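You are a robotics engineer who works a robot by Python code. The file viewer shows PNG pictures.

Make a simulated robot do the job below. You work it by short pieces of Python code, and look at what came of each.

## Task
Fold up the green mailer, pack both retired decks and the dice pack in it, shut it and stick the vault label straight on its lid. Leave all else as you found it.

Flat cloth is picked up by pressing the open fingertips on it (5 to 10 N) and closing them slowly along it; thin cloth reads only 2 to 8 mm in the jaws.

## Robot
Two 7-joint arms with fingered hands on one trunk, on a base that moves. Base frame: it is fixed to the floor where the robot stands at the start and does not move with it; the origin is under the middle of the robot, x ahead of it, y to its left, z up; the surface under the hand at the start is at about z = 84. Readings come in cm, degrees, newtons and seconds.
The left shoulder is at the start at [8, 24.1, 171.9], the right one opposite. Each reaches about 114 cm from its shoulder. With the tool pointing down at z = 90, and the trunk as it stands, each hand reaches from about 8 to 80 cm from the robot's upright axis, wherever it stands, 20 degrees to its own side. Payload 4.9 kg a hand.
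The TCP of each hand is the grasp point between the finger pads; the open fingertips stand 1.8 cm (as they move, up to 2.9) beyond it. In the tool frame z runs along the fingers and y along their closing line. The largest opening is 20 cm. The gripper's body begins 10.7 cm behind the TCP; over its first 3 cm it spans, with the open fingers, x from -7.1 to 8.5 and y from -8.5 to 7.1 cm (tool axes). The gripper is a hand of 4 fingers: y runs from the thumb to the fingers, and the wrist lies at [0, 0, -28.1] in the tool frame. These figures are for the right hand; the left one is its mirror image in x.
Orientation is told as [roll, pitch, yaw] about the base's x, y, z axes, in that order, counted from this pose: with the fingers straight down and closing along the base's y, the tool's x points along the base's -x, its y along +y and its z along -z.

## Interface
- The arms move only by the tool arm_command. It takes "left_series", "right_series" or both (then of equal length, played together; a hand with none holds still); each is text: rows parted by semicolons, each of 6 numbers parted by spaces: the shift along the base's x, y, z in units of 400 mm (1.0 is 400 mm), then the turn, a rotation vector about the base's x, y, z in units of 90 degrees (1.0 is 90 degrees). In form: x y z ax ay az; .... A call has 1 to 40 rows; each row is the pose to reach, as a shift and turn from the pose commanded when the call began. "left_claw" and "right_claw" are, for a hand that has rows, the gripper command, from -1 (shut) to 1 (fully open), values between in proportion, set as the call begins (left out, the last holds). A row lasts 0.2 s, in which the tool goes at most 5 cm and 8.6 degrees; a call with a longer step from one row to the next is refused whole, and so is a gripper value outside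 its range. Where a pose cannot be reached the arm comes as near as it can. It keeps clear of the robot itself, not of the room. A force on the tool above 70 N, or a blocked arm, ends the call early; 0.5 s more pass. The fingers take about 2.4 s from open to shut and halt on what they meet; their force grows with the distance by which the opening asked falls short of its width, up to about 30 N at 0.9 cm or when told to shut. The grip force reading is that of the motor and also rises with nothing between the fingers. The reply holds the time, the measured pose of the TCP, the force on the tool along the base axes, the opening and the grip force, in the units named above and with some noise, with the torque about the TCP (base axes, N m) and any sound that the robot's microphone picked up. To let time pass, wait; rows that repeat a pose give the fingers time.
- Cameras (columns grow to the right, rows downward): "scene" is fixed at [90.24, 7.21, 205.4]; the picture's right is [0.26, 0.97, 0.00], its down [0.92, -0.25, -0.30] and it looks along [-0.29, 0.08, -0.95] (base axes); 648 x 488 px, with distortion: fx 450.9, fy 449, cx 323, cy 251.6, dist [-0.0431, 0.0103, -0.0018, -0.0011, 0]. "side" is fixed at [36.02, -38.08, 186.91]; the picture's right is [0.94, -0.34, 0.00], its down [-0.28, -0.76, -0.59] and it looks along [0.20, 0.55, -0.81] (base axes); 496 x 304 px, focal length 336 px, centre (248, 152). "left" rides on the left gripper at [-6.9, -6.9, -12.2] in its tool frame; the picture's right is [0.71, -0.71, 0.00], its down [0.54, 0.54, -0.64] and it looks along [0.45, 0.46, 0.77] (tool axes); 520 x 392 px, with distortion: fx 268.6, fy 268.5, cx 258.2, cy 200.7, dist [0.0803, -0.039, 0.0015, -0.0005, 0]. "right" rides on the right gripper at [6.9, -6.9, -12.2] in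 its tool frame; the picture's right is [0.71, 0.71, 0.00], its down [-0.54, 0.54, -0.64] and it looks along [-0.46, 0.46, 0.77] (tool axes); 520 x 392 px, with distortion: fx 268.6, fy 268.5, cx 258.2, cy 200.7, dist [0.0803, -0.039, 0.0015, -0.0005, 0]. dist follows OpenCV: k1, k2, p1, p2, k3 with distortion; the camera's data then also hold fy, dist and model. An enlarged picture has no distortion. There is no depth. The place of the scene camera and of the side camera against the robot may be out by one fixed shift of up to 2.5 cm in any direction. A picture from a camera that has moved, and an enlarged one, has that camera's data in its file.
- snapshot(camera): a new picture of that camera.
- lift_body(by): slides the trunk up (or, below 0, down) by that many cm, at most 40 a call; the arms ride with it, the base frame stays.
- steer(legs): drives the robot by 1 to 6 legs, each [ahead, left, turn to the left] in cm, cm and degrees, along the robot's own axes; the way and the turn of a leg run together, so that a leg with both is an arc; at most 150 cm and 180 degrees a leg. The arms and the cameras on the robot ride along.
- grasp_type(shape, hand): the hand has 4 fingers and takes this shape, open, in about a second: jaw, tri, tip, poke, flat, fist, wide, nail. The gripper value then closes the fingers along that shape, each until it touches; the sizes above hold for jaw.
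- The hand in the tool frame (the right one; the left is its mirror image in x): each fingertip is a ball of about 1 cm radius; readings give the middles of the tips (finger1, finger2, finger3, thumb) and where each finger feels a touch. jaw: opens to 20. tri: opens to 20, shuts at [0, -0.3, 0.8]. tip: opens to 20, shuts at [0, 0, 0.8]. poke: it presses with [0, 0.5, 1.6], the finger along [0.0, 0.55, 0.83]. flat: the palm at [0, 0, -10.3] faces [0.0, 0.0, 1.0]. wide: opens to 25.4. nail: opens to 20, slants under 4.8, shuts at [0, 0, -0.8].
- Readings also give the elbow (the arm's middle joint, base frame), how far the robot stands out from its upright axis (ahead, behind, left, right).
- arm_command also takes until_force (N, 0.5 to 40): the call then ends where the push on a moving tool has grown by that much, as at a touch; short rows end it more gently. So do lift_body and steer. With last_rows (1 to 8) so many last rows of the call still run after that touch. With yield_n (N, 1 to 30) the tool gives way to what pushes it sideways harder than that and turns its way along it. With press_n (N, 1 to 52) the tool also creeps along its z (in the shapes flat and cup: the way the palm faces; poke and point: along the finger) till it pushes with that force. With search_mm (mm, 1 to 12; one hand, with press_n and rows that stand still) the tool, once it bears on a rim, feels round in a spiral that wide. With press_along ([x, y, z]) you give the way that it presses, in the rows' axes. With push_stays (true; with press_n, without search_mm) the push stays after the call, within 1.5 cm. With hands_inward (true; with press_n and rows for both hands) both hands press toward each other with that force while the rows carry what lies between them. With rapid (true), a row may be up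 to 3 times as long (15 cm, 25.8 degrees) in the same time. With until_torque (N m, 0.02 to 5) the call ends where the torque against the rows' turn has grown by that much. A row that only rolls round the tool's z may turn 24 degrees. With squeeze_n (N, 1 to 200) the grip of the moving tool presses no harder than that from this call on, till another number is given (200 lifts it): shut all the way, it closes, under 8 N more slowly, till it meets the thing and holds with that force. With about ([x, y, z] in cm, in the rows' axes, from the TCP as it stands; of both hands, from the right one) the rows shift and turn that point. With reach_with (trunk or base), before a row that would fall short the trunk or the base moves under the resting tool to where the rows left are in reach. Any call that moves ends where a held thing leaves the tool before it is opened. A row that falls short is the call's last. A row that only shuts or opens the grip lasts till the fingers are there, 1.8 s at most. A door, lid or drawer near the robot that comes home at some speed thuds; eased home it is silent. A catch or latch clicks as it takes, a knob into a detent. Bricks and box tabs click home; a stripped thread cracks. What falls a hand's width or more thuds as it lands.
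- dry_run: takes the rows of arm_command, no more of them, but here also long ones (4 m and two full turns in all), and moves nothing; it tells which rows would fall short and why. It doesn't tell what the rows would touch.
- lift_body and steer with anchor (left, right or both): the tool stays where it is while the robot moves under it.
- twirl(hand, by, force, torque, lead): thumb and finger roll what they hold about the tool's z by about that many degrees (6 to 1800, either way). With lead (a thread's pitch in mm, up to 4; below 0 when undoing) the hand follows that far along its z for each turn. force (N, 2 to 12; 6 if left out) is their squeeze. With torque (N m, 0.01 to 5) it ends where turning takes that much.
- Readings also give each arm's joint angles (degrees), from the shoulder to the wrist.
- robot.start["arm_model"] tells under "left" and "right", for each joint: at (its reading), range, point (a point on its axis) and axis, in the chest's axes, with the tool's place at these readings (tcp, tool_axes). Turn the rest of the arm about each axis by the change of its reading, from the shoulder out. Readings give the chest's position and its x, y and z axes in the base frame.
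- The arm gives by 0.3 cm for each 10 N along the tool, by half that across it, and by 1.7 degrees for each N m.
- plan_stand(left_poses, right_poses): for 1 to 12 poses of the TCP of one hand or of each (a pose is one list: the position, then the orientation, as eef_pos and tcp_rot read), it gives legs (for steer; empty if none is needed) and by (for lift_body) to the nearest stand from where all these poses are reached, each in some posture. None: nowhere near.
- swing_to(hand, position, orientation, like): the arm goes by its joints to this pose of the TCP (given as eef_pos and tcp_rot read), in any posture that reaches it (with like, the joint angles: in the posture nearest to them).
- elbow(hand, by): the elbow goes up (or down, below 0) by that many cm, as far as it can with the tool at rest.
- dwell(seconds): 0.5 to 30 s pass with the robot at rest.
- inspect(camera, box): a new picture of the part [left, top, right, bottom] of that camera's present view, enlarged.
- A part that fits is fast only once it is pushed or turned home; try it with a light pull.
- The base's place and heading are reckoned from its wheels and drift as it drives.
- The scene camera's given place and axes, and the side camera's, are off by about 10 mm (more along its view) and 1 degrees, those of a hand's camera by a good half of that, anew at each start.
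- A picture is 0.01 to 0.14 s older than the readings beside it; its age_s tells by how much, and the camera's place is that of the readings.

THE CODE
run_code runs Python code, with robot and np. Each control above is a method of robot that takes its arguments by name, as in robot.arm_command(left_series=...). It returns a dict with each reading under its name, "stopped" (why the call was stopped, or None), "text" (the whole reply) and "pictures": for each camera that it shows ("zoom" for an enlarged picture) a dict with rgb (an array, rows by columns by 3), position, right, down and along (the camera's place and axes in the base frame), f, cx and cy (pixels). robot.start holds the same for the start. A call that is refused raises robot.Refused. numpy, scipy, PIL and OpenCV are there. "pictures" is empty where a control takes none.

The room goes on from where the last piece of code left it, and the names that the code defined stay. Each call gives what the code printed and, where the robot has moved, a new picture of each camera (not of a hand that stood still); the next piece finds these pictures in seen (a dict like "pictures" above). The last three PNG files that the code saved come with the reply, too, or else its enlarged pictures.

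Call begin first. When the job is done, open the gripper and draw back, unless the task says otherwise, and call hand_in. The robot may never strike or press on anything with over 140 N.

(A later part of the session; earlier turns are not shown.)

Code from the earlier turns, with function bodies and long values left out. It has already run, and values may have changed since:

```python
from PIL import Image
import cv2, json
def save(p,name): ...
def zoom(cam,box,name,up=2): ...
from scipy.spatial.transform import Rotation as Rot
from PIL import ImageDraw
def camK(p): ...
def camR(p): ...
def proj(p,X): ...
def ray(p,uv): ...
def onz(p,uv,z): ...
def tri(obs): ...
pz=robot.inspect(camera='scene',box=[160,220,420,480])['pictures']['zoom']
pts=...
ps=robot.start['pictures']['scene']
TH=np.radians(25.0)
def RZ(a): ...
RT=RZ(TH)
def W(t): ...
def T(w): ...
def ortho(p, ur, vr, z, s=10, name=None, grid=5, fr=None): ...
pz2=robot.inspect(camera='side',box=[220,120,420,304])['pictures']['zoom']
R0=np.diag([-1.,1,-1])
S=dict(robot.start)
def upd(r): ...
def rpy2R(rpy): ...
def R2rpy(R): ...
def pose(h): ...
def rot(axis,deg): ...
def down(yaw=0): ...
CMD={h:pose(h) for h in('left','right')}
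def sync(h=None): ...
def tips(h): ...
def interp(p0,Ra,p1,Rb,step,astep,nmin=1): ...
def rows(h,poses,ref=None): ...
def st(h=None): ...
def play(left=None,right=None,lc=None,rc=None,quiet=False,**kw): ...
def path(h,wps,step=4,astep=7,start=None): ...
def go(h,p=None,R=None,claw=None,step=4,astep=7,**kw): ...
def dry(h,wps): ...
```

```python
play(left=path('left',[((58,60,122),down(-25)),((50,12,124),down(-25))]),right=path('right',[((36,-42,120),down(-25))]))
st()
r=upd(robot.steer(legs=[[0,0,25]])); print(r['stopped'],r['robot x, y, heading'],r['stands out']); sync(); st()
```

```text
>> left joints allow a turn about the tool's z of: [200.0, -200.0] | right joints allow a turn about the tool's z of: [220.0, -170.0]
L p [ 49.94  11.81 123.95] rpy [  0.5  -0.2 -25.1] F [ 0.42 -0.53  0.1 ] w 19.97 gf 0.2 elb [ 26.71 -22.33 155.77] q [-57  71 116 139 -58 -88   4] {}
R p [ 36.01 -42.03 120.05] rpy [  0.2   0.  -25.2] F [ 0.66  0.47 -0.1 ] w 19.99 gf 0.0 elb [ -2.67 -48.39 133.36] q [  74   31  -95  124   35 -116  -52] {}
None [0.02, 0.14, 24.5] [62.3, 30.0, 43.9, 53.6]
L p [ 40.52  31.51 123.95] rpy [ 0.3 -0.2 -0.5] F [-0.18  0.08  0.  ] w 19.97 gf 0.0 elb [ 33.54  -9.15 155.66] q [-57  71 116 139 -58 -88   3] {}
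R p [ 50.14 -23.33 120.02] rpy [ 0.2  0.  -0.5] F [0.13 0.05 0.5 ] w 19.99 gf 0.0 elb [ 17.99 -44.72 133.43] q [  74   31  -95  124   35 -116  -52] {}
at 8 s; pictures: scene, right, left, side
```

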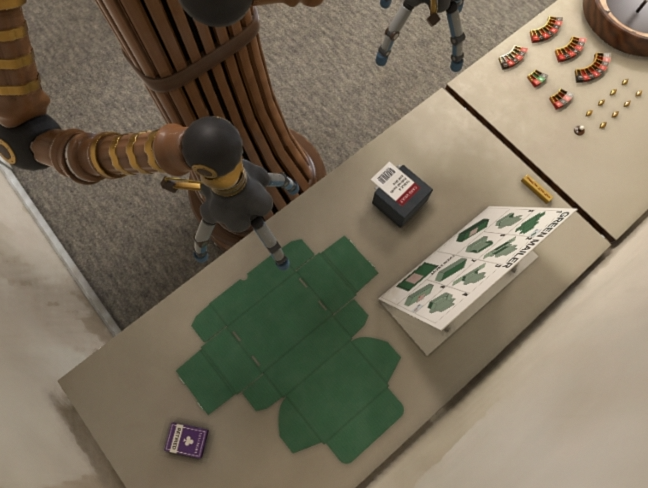

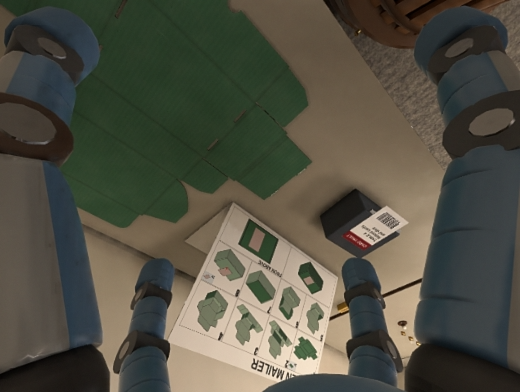

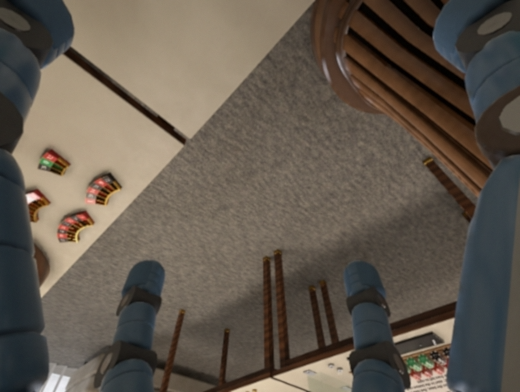

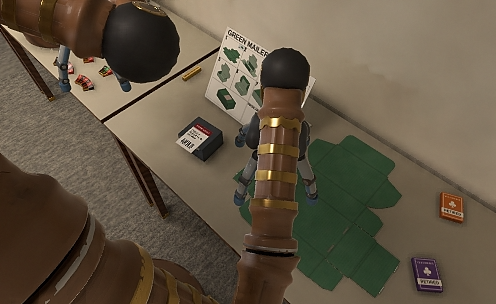

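```python
from scipy.optimize import least_squares
AM=robot.start['arm_model']
def chest():
    return np.array(S['chest position']),np.array(S['chest axes']).T
def fk(h,q,dz=0):
    m=AM[h]; R=np.eye(3); t=np.zeros(3); pts=[]
    for i in range(7):
        a=np.array(m['axis'][i]);a/=np.linalg.norm(a); p=np.array(m['point'][i])
        pts.append(R@p+t)
        Ri=Rot.from_rotvec(a*np.radians(q[i]-m['at'][i])).as_matrix()
        t=R@(p-Ri@p)+t; R=R@Ri
    c,C=chest(); c=c+[0,0,dz]
    P=C@(R@np.array(m['tcp'])+t)+c; RR=C@R@np.array(m['tool_axes']).T
    return T(P),RT.T@RR,T(np.array(pts)@C.T+c)
for h in('left','right'):
    p,R,pts=fk(h,S[h+'_joint angles']); print(p,R2rpy(R),pts[3],pose(h)[0])
r=upd(robot.steer(legs=[[0,-26,0.5]])); print(r['stopped'],r['robot x, y, heading'],r['stands out']); sync(); st()
print(S['chest position'],S['chest axes'])
for h in('left','right'):
    p,R,pts=fk(h,S[h+'_joint angles']); print(p,R2rpy(R),pts)
```

```text
[ 40.04  31.39 124.09] [ 0.43 -0.36 -0.61] [ 33.48  -9.69 155.4 ] [ 40.52  31.51 123.95]
[ 49.68 -23.41 120.12] [ 0.32 -0.17 -0.57] [ 17.67 -45.32 133.08] [ 50.14 -23.33 120.02]
None [10.56, -23.44, 25.1] [62.4, 30.0, 43.8, 53.6]
L p [ 40.29   5.91 123.95] rpy [ 0.3  0.  -0.3] F [-0.61 -0.6   0.2 ] w 19.97 gf 0.0 elb [ 33.24 -34.86 155.47] q [-57  71 116 139 -58 -88   4] {}
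R p [ 50.06 -48.89 119.97] rpy [ 0.3  0.  -0.3] F [ 0.83  0.6  -0.5 ] w 19.99 gf 0.0 elb [ 17.74 -70.49 133.4 ] q [  74   31  -95  124   35 -116  -52] {}
[11.4, -23.47, 171.85] [[0.9077, 0.4196, -0.0031], [-0.4196, 0.9077, 0.0024], [0.0039, -0.0009, 1.0]]
[ 39.79   5.73 124.2 ] [ 0.46 -0.35 -0.34] [[  7.88  -2.3  182.98]
 [  7.89  -2.26 171.95]
 [ 14.67 -12.95 167.53]
 [ 33.35 -35.38 155.48]
 [ 37.74 -22.5  152.96]
 [ 39.62   5.5  152.27]
 [ 39.66   5.56 145.27]]
[ 49.71 -48.85 120.2 ] [ 0.4  -0.25 -0.2 ] [[  7.72 -50.48 182.81]
 [  7.72 -50.44 171.78]
 [  9.58 -57.03 160.24]
 [ 17.81 -71.01 133.15]
 [ 29.76 -64.61 135.91]
 [ 49.58 -49.05 148.27]
 [ 49.62 -49.   141.27]]
at 10 s; pictures: scene, right, left, side
```

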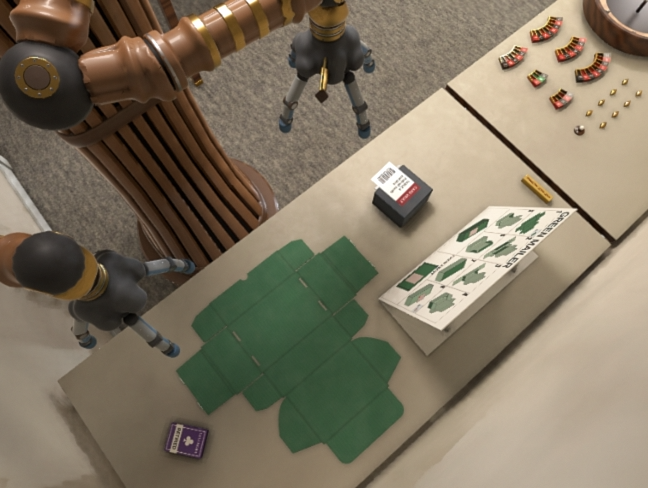

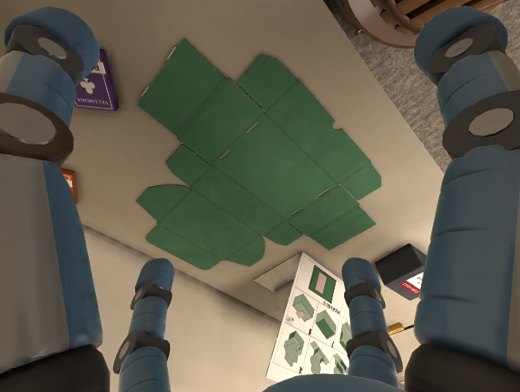

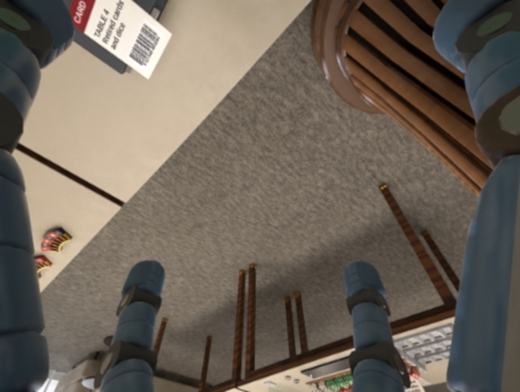

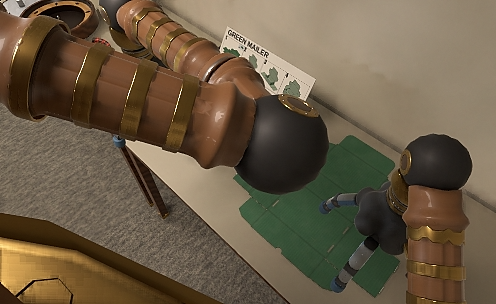

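```python
QN={'left':np.array([10,25,15,85,0,-85,0.]),'right':np.array([10,25,-15,85,0,-85,0.])}
def ik(h,p,R,q0=None,qn=None,w=0.01,dz=0):
    lo,hi=np.array(AM[h]['range']).T
    q0=np.clip(np.array(q0 if q0 is not None else QN[h],float),lo+2,hi-2); qn=q0 if qn is None else qn
    def f(q):
        pp,RR,_=fk(h,q,dz)
        return np.r_[pp-p,Rot.from_matrix(RR@R.T).as_rotvec()*40,w*(q-qn)*[1,1,1,.3,.5,.6,.05]]
    s=least_squares(f,q0,bounds=(lo+1,hi-1))
    return s.x,np.linalg.norm(s.fun[:6])
for h,p in(('left',(52,-8,108)),('right',(52,-46,108))):
    for yaw in(0,90,180,-90):
        best=min((ik(h,np.array(p,float),down(yaw),q0=np.r_[QN[h][:6],q7]) for q7 in(-120,0,120)),key=lambda a:round(a[1],1)+0.001*np.abs(a[0][:6]-QN[h][:6]).sum())
        print(h,yaw,best[0].round(),round(best[1],2),fk(h,best[0])[2][3])
```

```text
left 0 [  -6.   -0.   -1.  108.    0. -108.   98.] 0.0 [ 11.83  -2.62 127.22]
left 90 [ -86.   28.  102.  108.  -27. -101.  158.] 0.06 [ 13.21 -21.9  131.92]
left 180 [  -6.   -0.   -1.  108.    0. -108.  -82.] 0.0 [ 11.84  -2.62 127.22]
left -90 [  -6.   -0.   -1.  108.    0. -108.    8.] 0.0 [ 11.83  -2.62 127.22]
right 0 [  10.   -0.  -15.  108.   -0. -108.  -85.] 0.0 [ 11.69 -49.84 127.04]
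right 90 [  77.   19.  -98.  108.   19. -105. -153.] 0.07 [ 14.91 -63.13 129.3 ]
right 180 [  10.   -0.  -15.  108.   -0. -108.   95.] 0.0 [ 11.68 -49.84 127.04]
right -90 [  10.   -0.  -15.  108.   -0. -108.    5.] 0.0 [ 11.69 -49.84 127.04]
at 10 s; pictures: none, as the robot has not moved
```

```python
def swing(h,p,R,like=None):
    if like is None: like=ik(h,np.array(p,float),R)[0]
    r=upd(robot.swing_to(hand=h,position=list(map(float,W(p))),orientation=list(map(float,R2rpy(RT@R))),like=list(map(float,like))))
    if r['stopped']: print('STOPPED',r['stopped'])
    sync(h); return r
swing('left',(52,4,113),down(-90)); st('left')
swing('right',(56,-42,112),down(-90)); st('right')
```

```text
L p [ 52.     3.99 113.02] rpy [ -0.1   0.  -90.2] F [ 0.28 -0.35  0.3 ] w 19.97 gf 0.0 elb [ 12.86  -1.36 127.2 ] q [ -12    1   20  114    0 -115   -8] {}
R p [ 56.07 -42.12 111.97] rpy [ -0.   -0.1 -89.8] F [-0.63  0.07 -0.5 ] w 19.99 gf 0.0 elb [ 16.99 -49.93 127.76] q [  11    7  -22  107    3 -113   12] {}
at 24 s; pictures: scene, right, left, side
```

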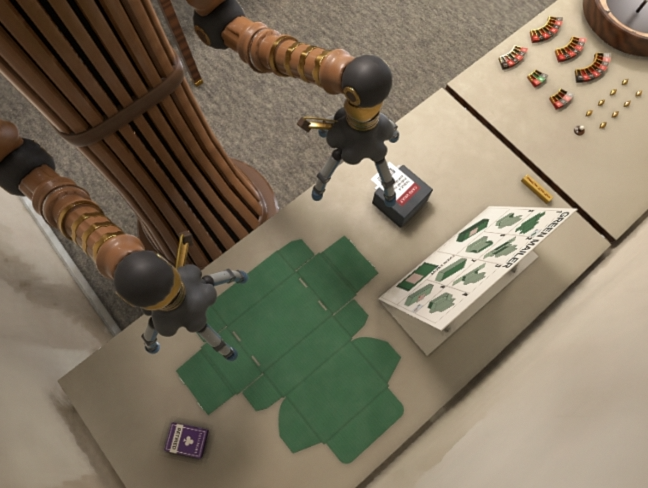

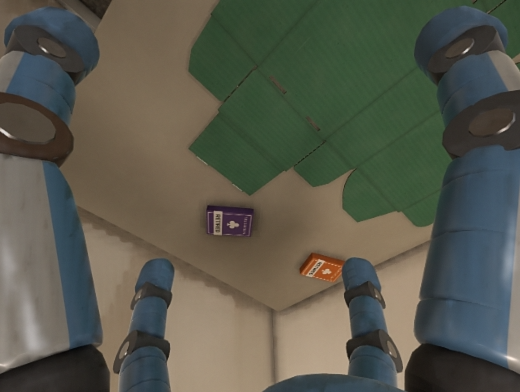

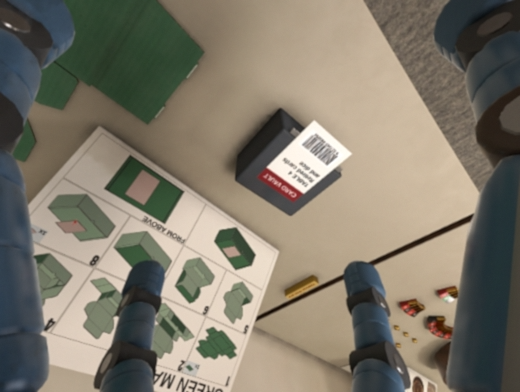

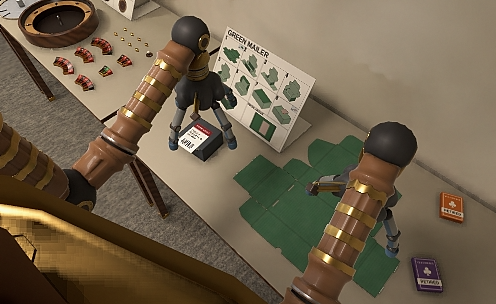

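```python
def shape(h,s):
    r=upd(robot.grasp_type(shape=s,hand=h)); return r
def claw(h,c,n=1,**kw):
    return play(**{h:[CMD[h]]*n,('lc' if h=='left' else 'rc'):c},**kw)
def zoomat(cam,X,half,name=None,up=1,gamma=0.75,ref=None):
    p=ref or (robot.snapshot(camera=cam)['pictures'][cam] if cam in('left','right') else robot.start['pictures'][cam])
    c=proj(p,W(X)); d=np.linalg.norm(W(X)-p['position']); hp=half*p['f']/d
    H,Wd=p['rgb'].shape[:2]; a=Wd/H
    box=[max(0,c[0]-hp*a),max(0,c[1]-hp),min(Wd,c[0]+hp*a),min(H,c[1]+hp)]
    z=robot.inspect(camera=cam,box=[int(round(b)) for b in box])['pictures']['zoom']
    if name: show(z,name,up,gamma)
    return z
def toim(z,up=1,gamma=0.75):
    im=Image.fromarray((255*(np.asarray(z['rgb'])/255.)**gamma).astype(np.uint8))
    if up!=1: im=im.resize((int(im.width*up),int(im.height*up)),Image.LANCZOS)
    return im
def show(z,name,up=1,gamma=0.75): toim(z,up,gamma).save(name)
def sheet(ims,name,cols=2):
    w=max(i.width for i in ims);h=max(i.height for i in ims); rws=(len(ims)+cols-1)//cols
    I=Image.new('RGB',(w*cols,h*rws))
    for k,i in enumerate(ims): I.paste(i,((k%cols)*w,(k//cols)*h))
    I.save(name)
Rh=rot('v',-90)@down(0)
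print(ik('right',np.array([85,-34,135.]),Rh))
go('right',(85,-34,135),Rh); st('right')
ims=[];CAL=[]
def look(lbl):
    z=zoomat('scene',(79,-34,135),13); im=toim(z); d=ImageDraw.Draw(im); d.text((5,5),lbl,fill='red')
    for t in proj(z,W(tips('right'))): d.ellipse([t[0]-2,t[1]-2,t[0]+2,t[1]+2],fill='red')
    ims.append(im); CAL.append((z,tips('right'))); print(lbl,S['right_gripper_width'],S['right_fingertips'])
shape('right','nail'); look('nail open')
claw('right',-0.3); look('nail -0.3')
claw('right',-0.55); look('nail -0.55')
claw('right',-0.98); look('nail shut')
sheet(ims,'a.png')
```

```text
(array([  2.95,   9.25, -23.94,  96.75, -52.53, -26.19, -36.56]), np.float64(0.010098148560830631))
  >> right joints allow a turn about the tool's z of: [210.0, -220.0]
R p [ 84.83 -33.8  134.9 ] rpy [  3.6 -89.6  -3.9] F [ 0.4  -0.08  0.1 ] w 19.99 gf 0.1 elb [ 18.49 -49.34 128.28] q [ 11   9 -33  98 -53 -28 -35] {}
nail open 19.99 [[14.56, 0.01, -1.15], [-0.03, 10.83, 0.78], [-14.48, 0.03, -1.13], [0.0, -11.04, 0.85]]
  >> right joints allow a turn about the tool's z of: [210.0, -220.0]
nail -0.3 6.98 [[14.56, 0.01, -1.15], [0.0, 3.83, 0.5], [-14.48, 0.03, -1.13], [-0.04, -4.14, 0.61]]
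  >> right joints allow a turn about the tool's z of: [210.0, -220.0]
nail -0.55 4.57 [[14.26, -0.04, -1.01], [-0.03, 3.02, -0.82], [-14.62, 0.08, -1.3], [-0.02, -3.18, -0.73]]
  >> right joints allow a turn about the tool's z of: [210.0, -220.0]
nail shut 0.0 [[13.87, -0.03, -0.7], [0.01, 0.57, -0.96], [-14.2, 0.0, -1.04], [0.02, -0.77, -0.86]]
at 35 s; pictures: scene, right, side, a.png
```

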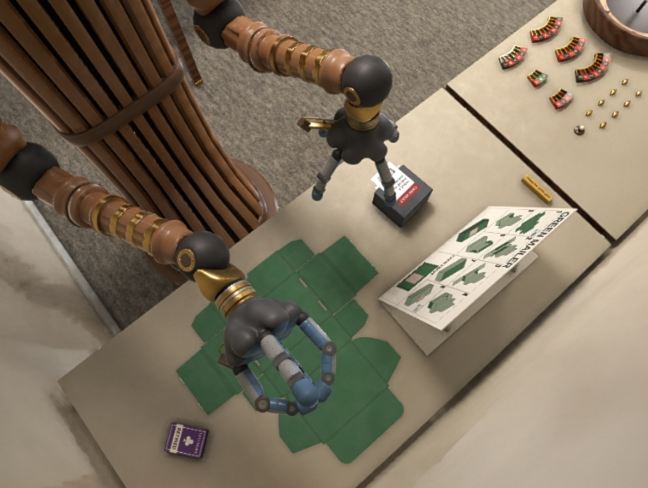

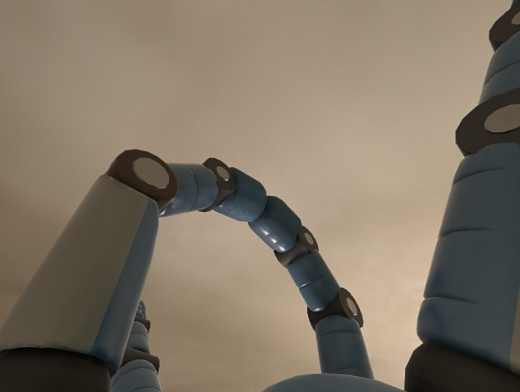

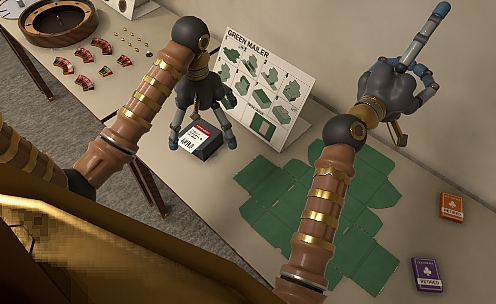

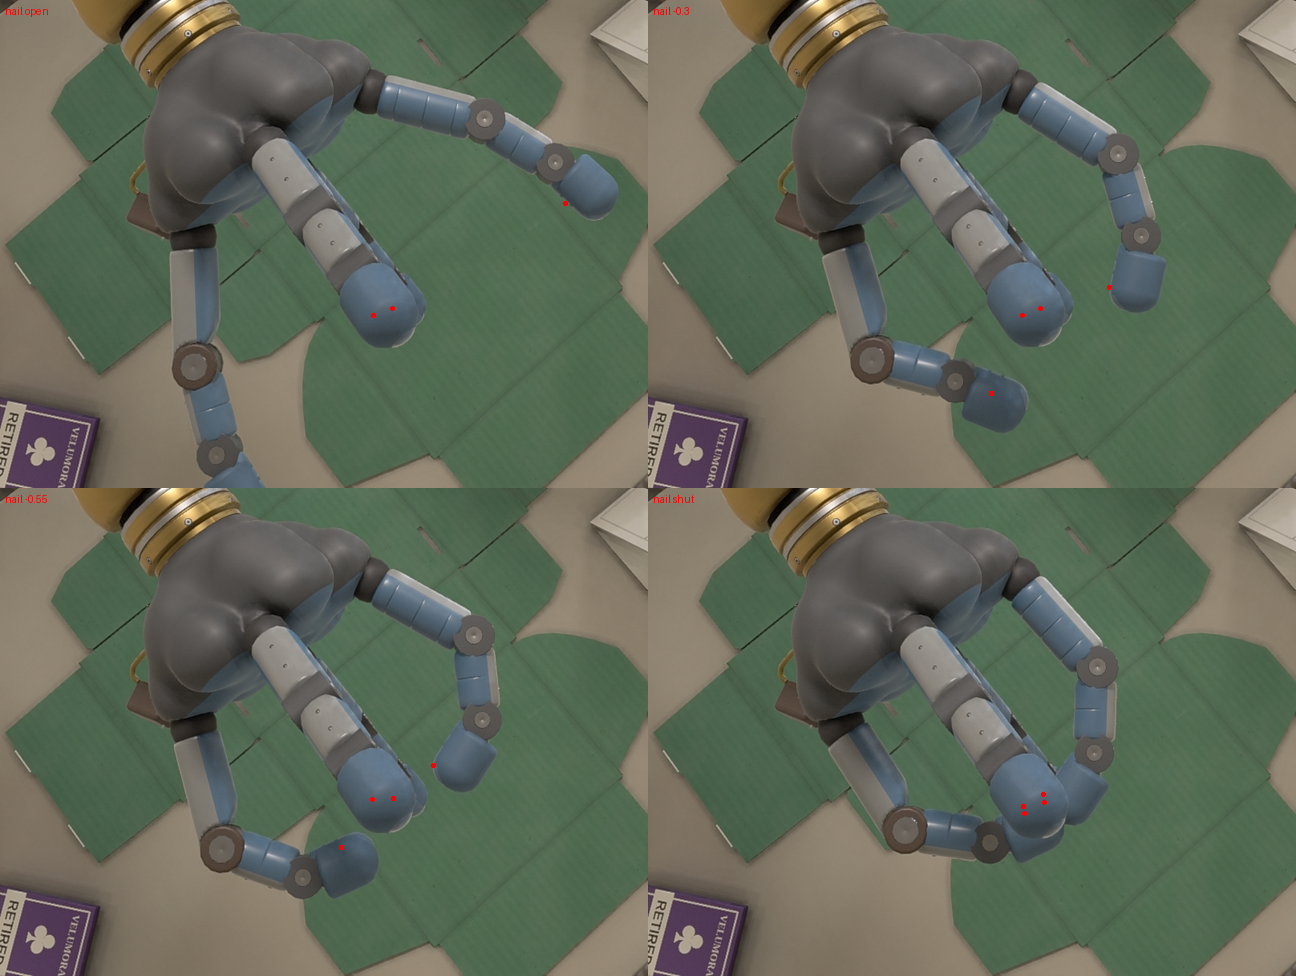

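```python
claw('right',-0.55)
z=zoomat('scene',(84,-37,135),4.5,'b.png',up=1.5)
ims=[]
shape('right','tip'); claw('right',-0.7); look('tip -0.7')
claw('right',-1); look('tip shut')
shape('right','poke'); look('poke')
shape('right','flat'); look('flat')
shape('right','fist'); look('fist')
shape('right','tri'); claw('right',-0.7); look('tri -0.7')
sheet(ims,'a.png')
```

```text
>> right joints allow a turn about the tool's z of: [210.0, -220.0]
  >> right joints allow a turn about the tool's z of: [210.0, -220.0]
tip -0.7 3.02 [[14.68, -0.04, -1.38], [-0.01, 2.45, 0.75], [-14.56, 0.03, -1.3], [-0.03, -2.49, 0.81]]
  >> right joints allow a turn about the tool's z of: [210.0, -220.0]
tip shut 0.01 [[13.98, 0.07, -0.83], [0.02, 0.64, 0.79], [-13.89, -0.02, -0.8], [-0.07, -0.62, 0.72]]
poke 0.01 [[3.33, 0.01, -3.68], [-0.08, 3.09, -3.48], [-3.27, 0.01, -3.67], [-0.05, 0.52, 0.57]]
flat 19.54 [[3.36, 0.48, 1.82], [-0.12, 3.56, 2.02], [-3.43, 0.34, 1.87], [-0.01, 2.69, -0.92]]
fist 0.0 [[-1.18, 0.9, -3.39], [-0.19, -0.51, -1.05], [1.38, -0.86, -2.5], [-0.04, 1.69, -5.33]]
  >> right joints allow a turn about the tool's z of: [210.0, -220.0]
tri -0.7 2.96 [[2.16, -0.05, 0.72], [-0.01, 2.25, 0.68], [-2.23, -0.02, 0.67], [0.11, -2.35, 0.75]]
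at 50 s; pictures: scene, right, side, b.png, a.png
```

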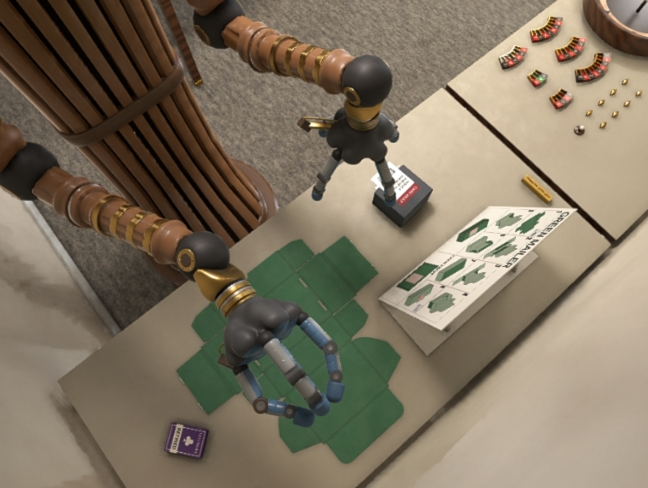

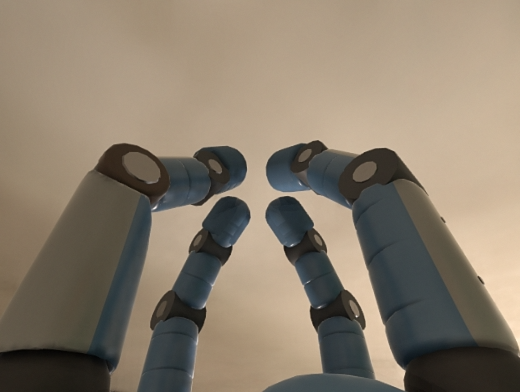

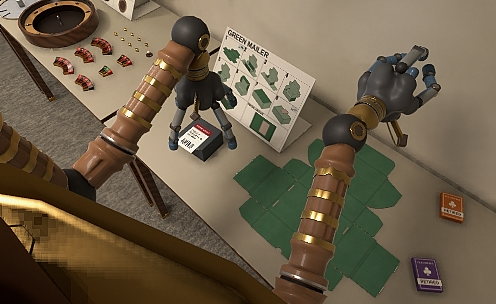

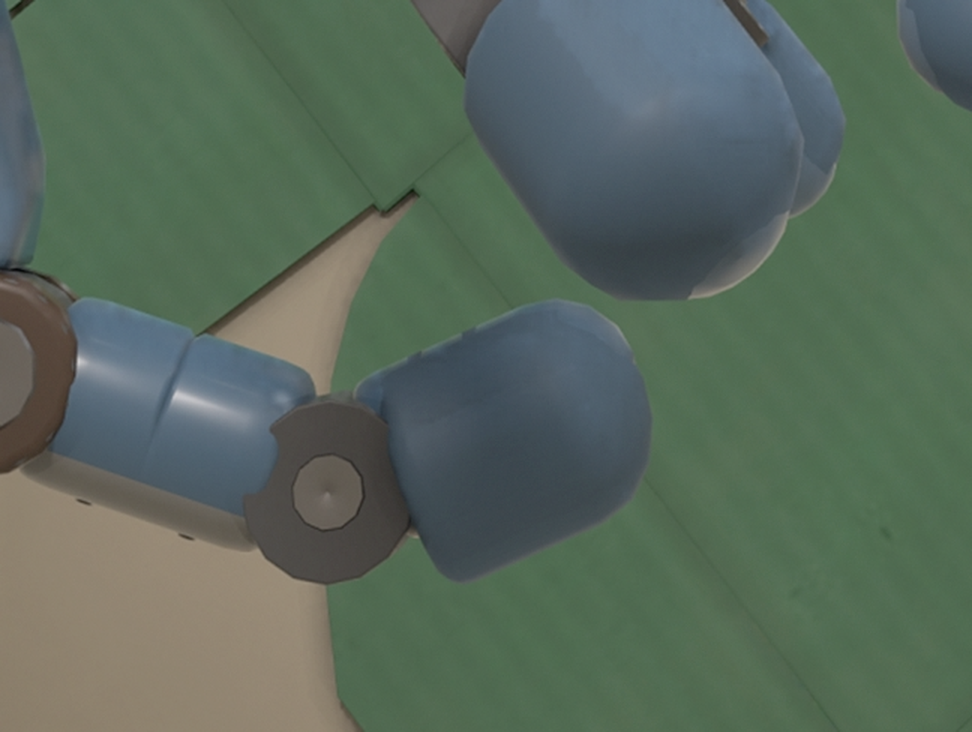

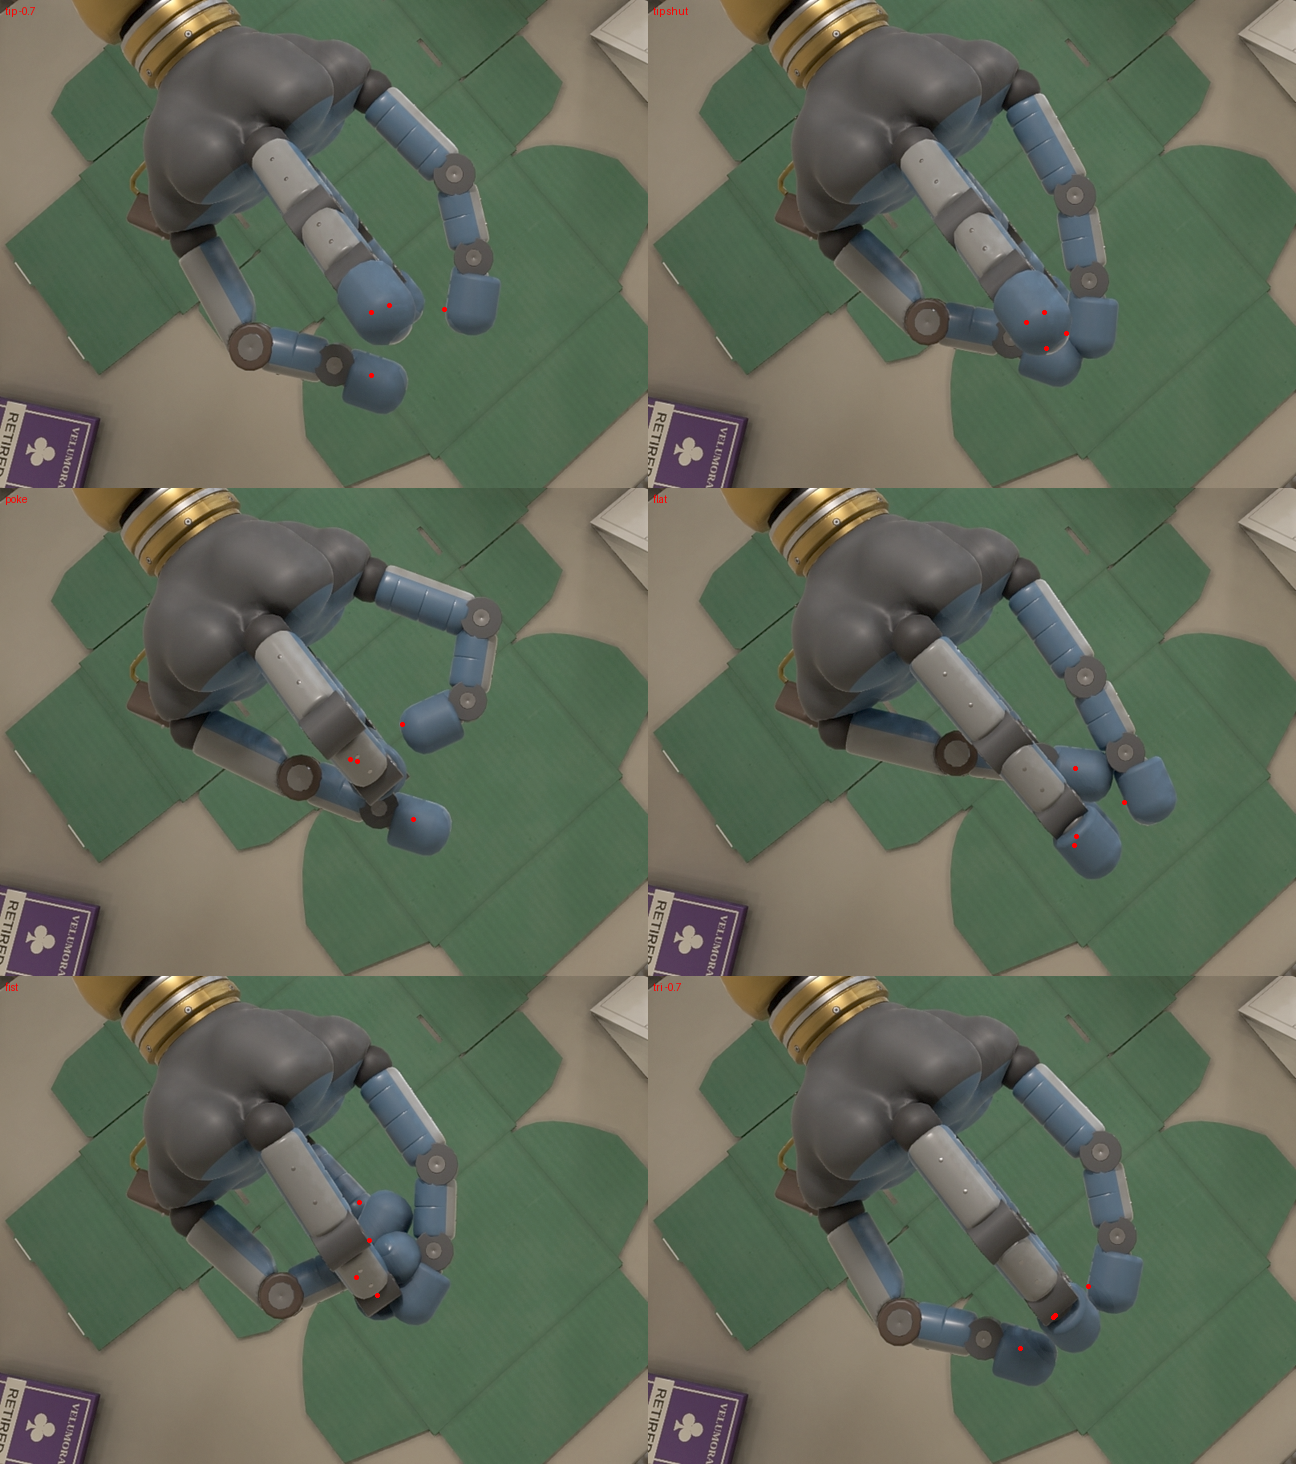

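```python
_play=play
def play(left=None,right=None,lc=None,rc=None,quiet=False,**kw):
    import io,contextlib
    b=io.StringIO()
    with contextlib.redirect_stdout(b): r=_play(left,right,lc,rc,quiet,**kw)
    for l in b.getvalue().split('\n'):
        parts=[x for x in l.replace('  >> ','').split(' | ') if x and 'joints allow a turn' not in x]
        if parts: print('  >>',' | '.join(parts))
    return r
shape('right','jaw')
VIEWS=[]
def grab(h):
    robot.dwell(seconds=0.5)
    r=robot.snapshot(camera=h); p=r['pictures'][h]; VIEWS.append((h,p)); return p
for p,R in [((66,-40,112),down(-45)),((68,-36,110),down(0)),((72,-36,112),down(40)),((60,-26,110),down(-60)),((62,-24,111),down(-120)),((70,-24,111),down(-180)),((56,-34,104),down(-30))]:
    go('right',p,R); st('right'); grab('right')
go('right',(56,-56,108),down(-90))
sheet([toim(p) for h,p in VIEWS],'a.png',3)
```

```text
R p [ 66.17 -40.04 112.02] rpy [ -0.2   0.4 -45.4] F [-0.54  0.25  0.1 ] w 19.96 gf 0.1 elb [ 26.65 -50.23 130.96] q [   5   20  -20   90    7 -109  -29] {}
R p [ 67.99 -35.89 110.  ] rpy [-0.2  0.1 -0.1] F [ 0.5  -0.12  0.6 ] w 19.96 gf 0.0 elb [ 29.34 -51.02 132.46] q [   8   24  -30   83   12 -104  -67] {}
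R p [ 72.04 -35.9  111.91] rpy [ 0.1  0.2 40.2] F [0.04 0.09 0.4 ] w 19.96 gf 0.0 elb [ 34.02 -52.38 135.37] q [  11   31  -37   77   19 -102 -105] {}
R p [ 60.01 -25.77 109.99] rpy [  0.1   0.1 -60.3] F [-0.56 -0.73 -0.1 ] w 19.96 gf 0.0 elb [ 24.1  -46.2  130.18] q [  -8   17  -22   91    6 -107    0] {}
R p [ 61.86 -23.76 111.02] rpy [  -0.1    0.1 -120.3] F [-0.45 -0.01 -0.3 ] w 19.96 gf 0.0 elb [ 25.68 -43.58 131.31] q [ -17   20  -12   88    4 -107   59] {}
R p [ 69.93 -23.91 110.9 ] rpy [  0.1   0.2 179.7] F [-0.42 -1.13  0.  ] w 19.96 gf 0.0 elb [ 31.22 -40.05 135.06] q [ -23   29    1   73    0 -102  113] {}
R p [ 55.91 -33.91 103.96] rpy [  0.1   0.1 -30.3] F [-0.53 -0.42 -0.9 ] w 19.96 gf 0.2 elb [ 17.1  -48.42 127.88] q [   1    7  -21   95    3 -102  -39] {}
at 78 s; pictures: scene, right, side, a.png
```

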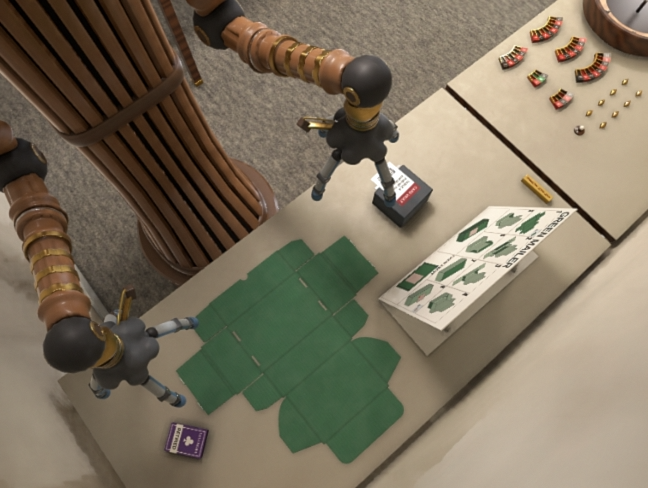

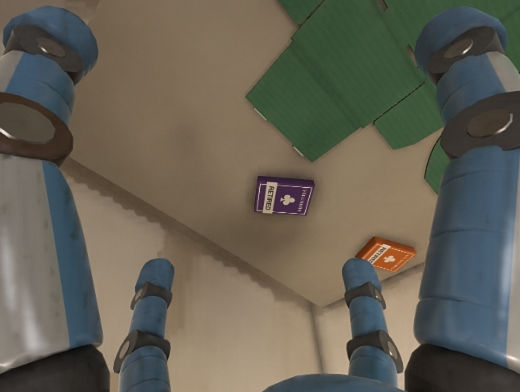

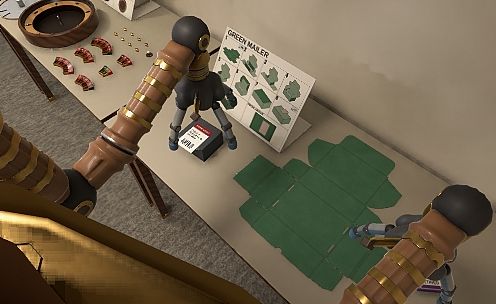

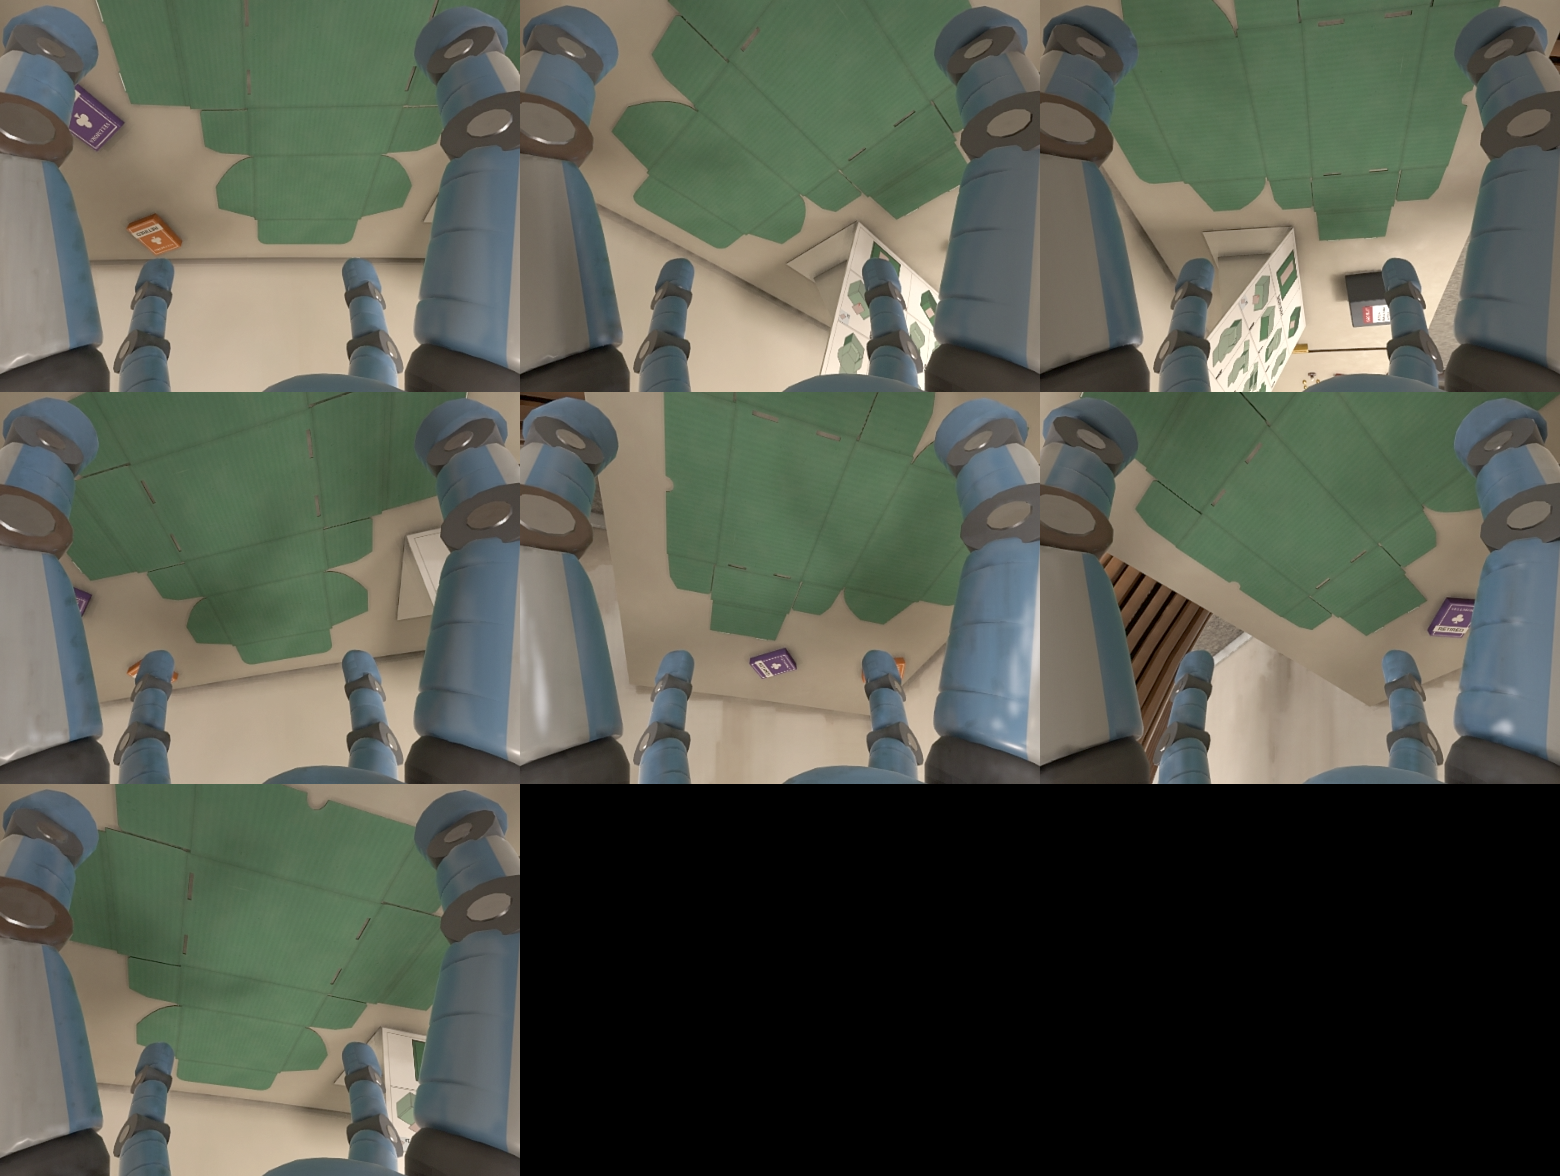

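```python
n0=len(VIEWS)
for p,R in [((58,-18,111),down(-135)),((66,-22,111),down(-180)),((66,-24,111),down(-220)),((55,-24,106),down(-150)),((60,-28,111),down(-100)),((66,-28,111),down(-45)),((68,-26,111),down(0))]:
    go('left',p,R); st('left'); grab('left')
go('left',(52,-2,112),down(-90))
sheet([toim(p) for h,p in VIEWS[n0:]],'a.png',3)
shape('right','poke')
def dwell(s=1):
    return upd(robot.dwell(seconds=s))
def touch(h,d,dist,f=2,step=0.25,**kw):
    p,R=CMD[h]; d=np.asarray(d,float)/np.linalg.norm(d)
    return play(**{h:interp(p,R,p+d*dist,R,step,7)},until_force=f,**kw)
for uv in [(46,-56),(63,-34)]:
    go('right',uv+(95,),down(-90)); go('right',uv+(87.2,))
    touch('right',(0,0,-1),3,f=2,step=0.15); r=dwell(1); st('right'); print(tips('right')[3]); 
    if uv[0]==46: print(r['text'])
    go('right',uv+(92,))
```

```text
L p [ 58.09 -18.1  110.94] rpy [  -0.2    0.1 -134.6] F [ 1.26 -0.14  0.  ] w 19.97 gf 0.1 elb [ 19.24  -6.17 128.47] q [ -23   10    6  100   -1 -110  -27] {}
L p [ 65.94 -21.97 110.9 ] rpy [   0.2   -0.  -179.7] F [-0.59  0.16 -0.3 ] w 19.97 gf 0.1 elb [ 26.96  -8.28 131.81] q [ -18   21   -1   85    1 -106  -70] {}
L p [ 65.94 -24.04 110.87] rpy [  0.2  -0.2 139.9] F [ 0.11  0.72 -0.3 ] w 19.97 gf 0.0 elb [ 28.11  -8.02 131.9 ] q [ -16   23   -8   83    3 -106 -107] {}
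L p [ 54.89 -23.84 105.98] rpy [   0.2    0.2 -149.9] F [ 0.66  0.47 -0.2 ] w 19.97 gf 0.1 elb [ 17.2   -5.95 128.13] q [ -25    8    0   96    0 -104  -34] {}
L p [ 60.08 -28.2  110.97] rpy [  0.1   0.  -99.5] F [-0.56  0.92 -0.3 ] w 19.97 gf 0.0 elb [ 23.01  -9.81 130.15] q [ -30   18    4   91   -2 -108   16] {}
L p [ 66.05 -27.97 111.03] rpy [  0.   -0.1 -44.5] F [ 0.55 -0.48 -0.2 ] w 19.97 gf 0.1 elb [ 26.66 -13.72 132.96] q [ -35   25   16   80   -7 -104   65] {}
L p [ 67.92 -26.07 111.03] rpy [0.2 0.3 0.1] F [0.76 0.2  0.5 ] w 19.97 gf 0.1 elb [ 28.24 -15.1  134.01] q [ -38   28   24   78  -11 -103  104] {}
  >> stopped in row 10 (right hand): the force on the tool changed by as much as was asked; the commanded pose now lies on the row's line, as far along as the tool got
  >>   STOPPED: stopped in row 10 (right hand): the force on the tool changed by as much as was asked; the commanded pose now lies on the row's line, as far along as the tool got
R p [ 45.98 -55.92  85.9 ] rpy [ -0.1   0.3 -90.2] F [-0.34  0.93  1.6 ] w 0.02 gf 0.1 elb [  7.12 -49.38 126.72] q [ 14  -7  -4  84   0 -78 -10] {'right_touch': [None, None, None, [-0.2, -0.1, 1.87]]}
[ 46.01 -55.98  85.06]
t: 105.9
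left_eef_pos: [48.01, 20.27, 111.96]
left_tcp_rot: [0.2, -0.1, -64.8]
left_ft_force: [0.8, -0.7, 0.3]
left_mean force: [-0.04, -0.02, -0.15]
left_torque: [-0.02, -0.02, -0.01]
left_gripper_width: 19.97
left_finger_force: 0.1
left_shape: jaw
left_fingertips: [[-11.07, 0.0, 0.78], [-0.04, 10.96, 0.79], [10.99, 0.01, 0.77], [-0.01, -10.96, 0.77]]
left_joint angles: [-20.7, 0.2, 20.6, 113.8, 0.0, -113.6, 0.5]
left_elbow: [11.83, 3.53, 127.38]
right_eef_pos: [65.31, -31.25, 85.9]
right_tcp_rot: [-0.1, 0.3, -65.2]
right_ft_force: [-0.7, 0.7, 1.6]
right_mean force: [-0.33, 0.26, 2.37]
right_torque: [0.02, 0.0, 0.03]
right_gripper_width: 0.02
right_finger_force: 0.1
right_shape: poke
right_fingertips: [[3.51, 0.0, -3.77], [0.0, 3.37, -3.78], [-3.38, -0.05, -3.9], [-0.06, 0.03, 0.84]]
right_touch: [-, -, -, [-0.2, -0.1, 1.87]]
right_joint angles: [13.7, -6.6, -3.9, 84.3, -0.2, -77.7, -9.8]
right_elbow: [27.32, -41.74, 126.72]
trunk travel left (down, up): [-73.6, 10.4]
robot x, y, heading: [10.56, -23.43, 25.1]
stands out: [64.2, 30.0, 36.0, 40.9]
chest position: [11.11, -23.24, 171.86]
chest axes: [[0.9076, 0.4199, -0.0024], [-0.4199, 0.9076, 0.0], [0.0021, 0.001, 1.0]]
  >> stopped in row 9 (right hand): the force on the tool changed by as much as was asked; the commanded pose now lies on the row's line, as far along as the tool got
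  >>   STOPPED: stopped in row 9 (right hand): the force on the tool changed by as much as was asked; the commanded pose now lies on the row's line, as far along as the tool got
R p [ 62.95 -33.91  86.34] rpy [ -0.1  -0.3 -90.2] F [-0.36 -0.05 -0.6 ] w 0.02 gf 0.1 elb [ 27.05 -46.32 131.17] q [ -6  20 -18  52   6 -72  21] {}
[ 62.98 -33.97  85.5 ]
at 114 s; pictures: scene, right, left, side, a.png
```

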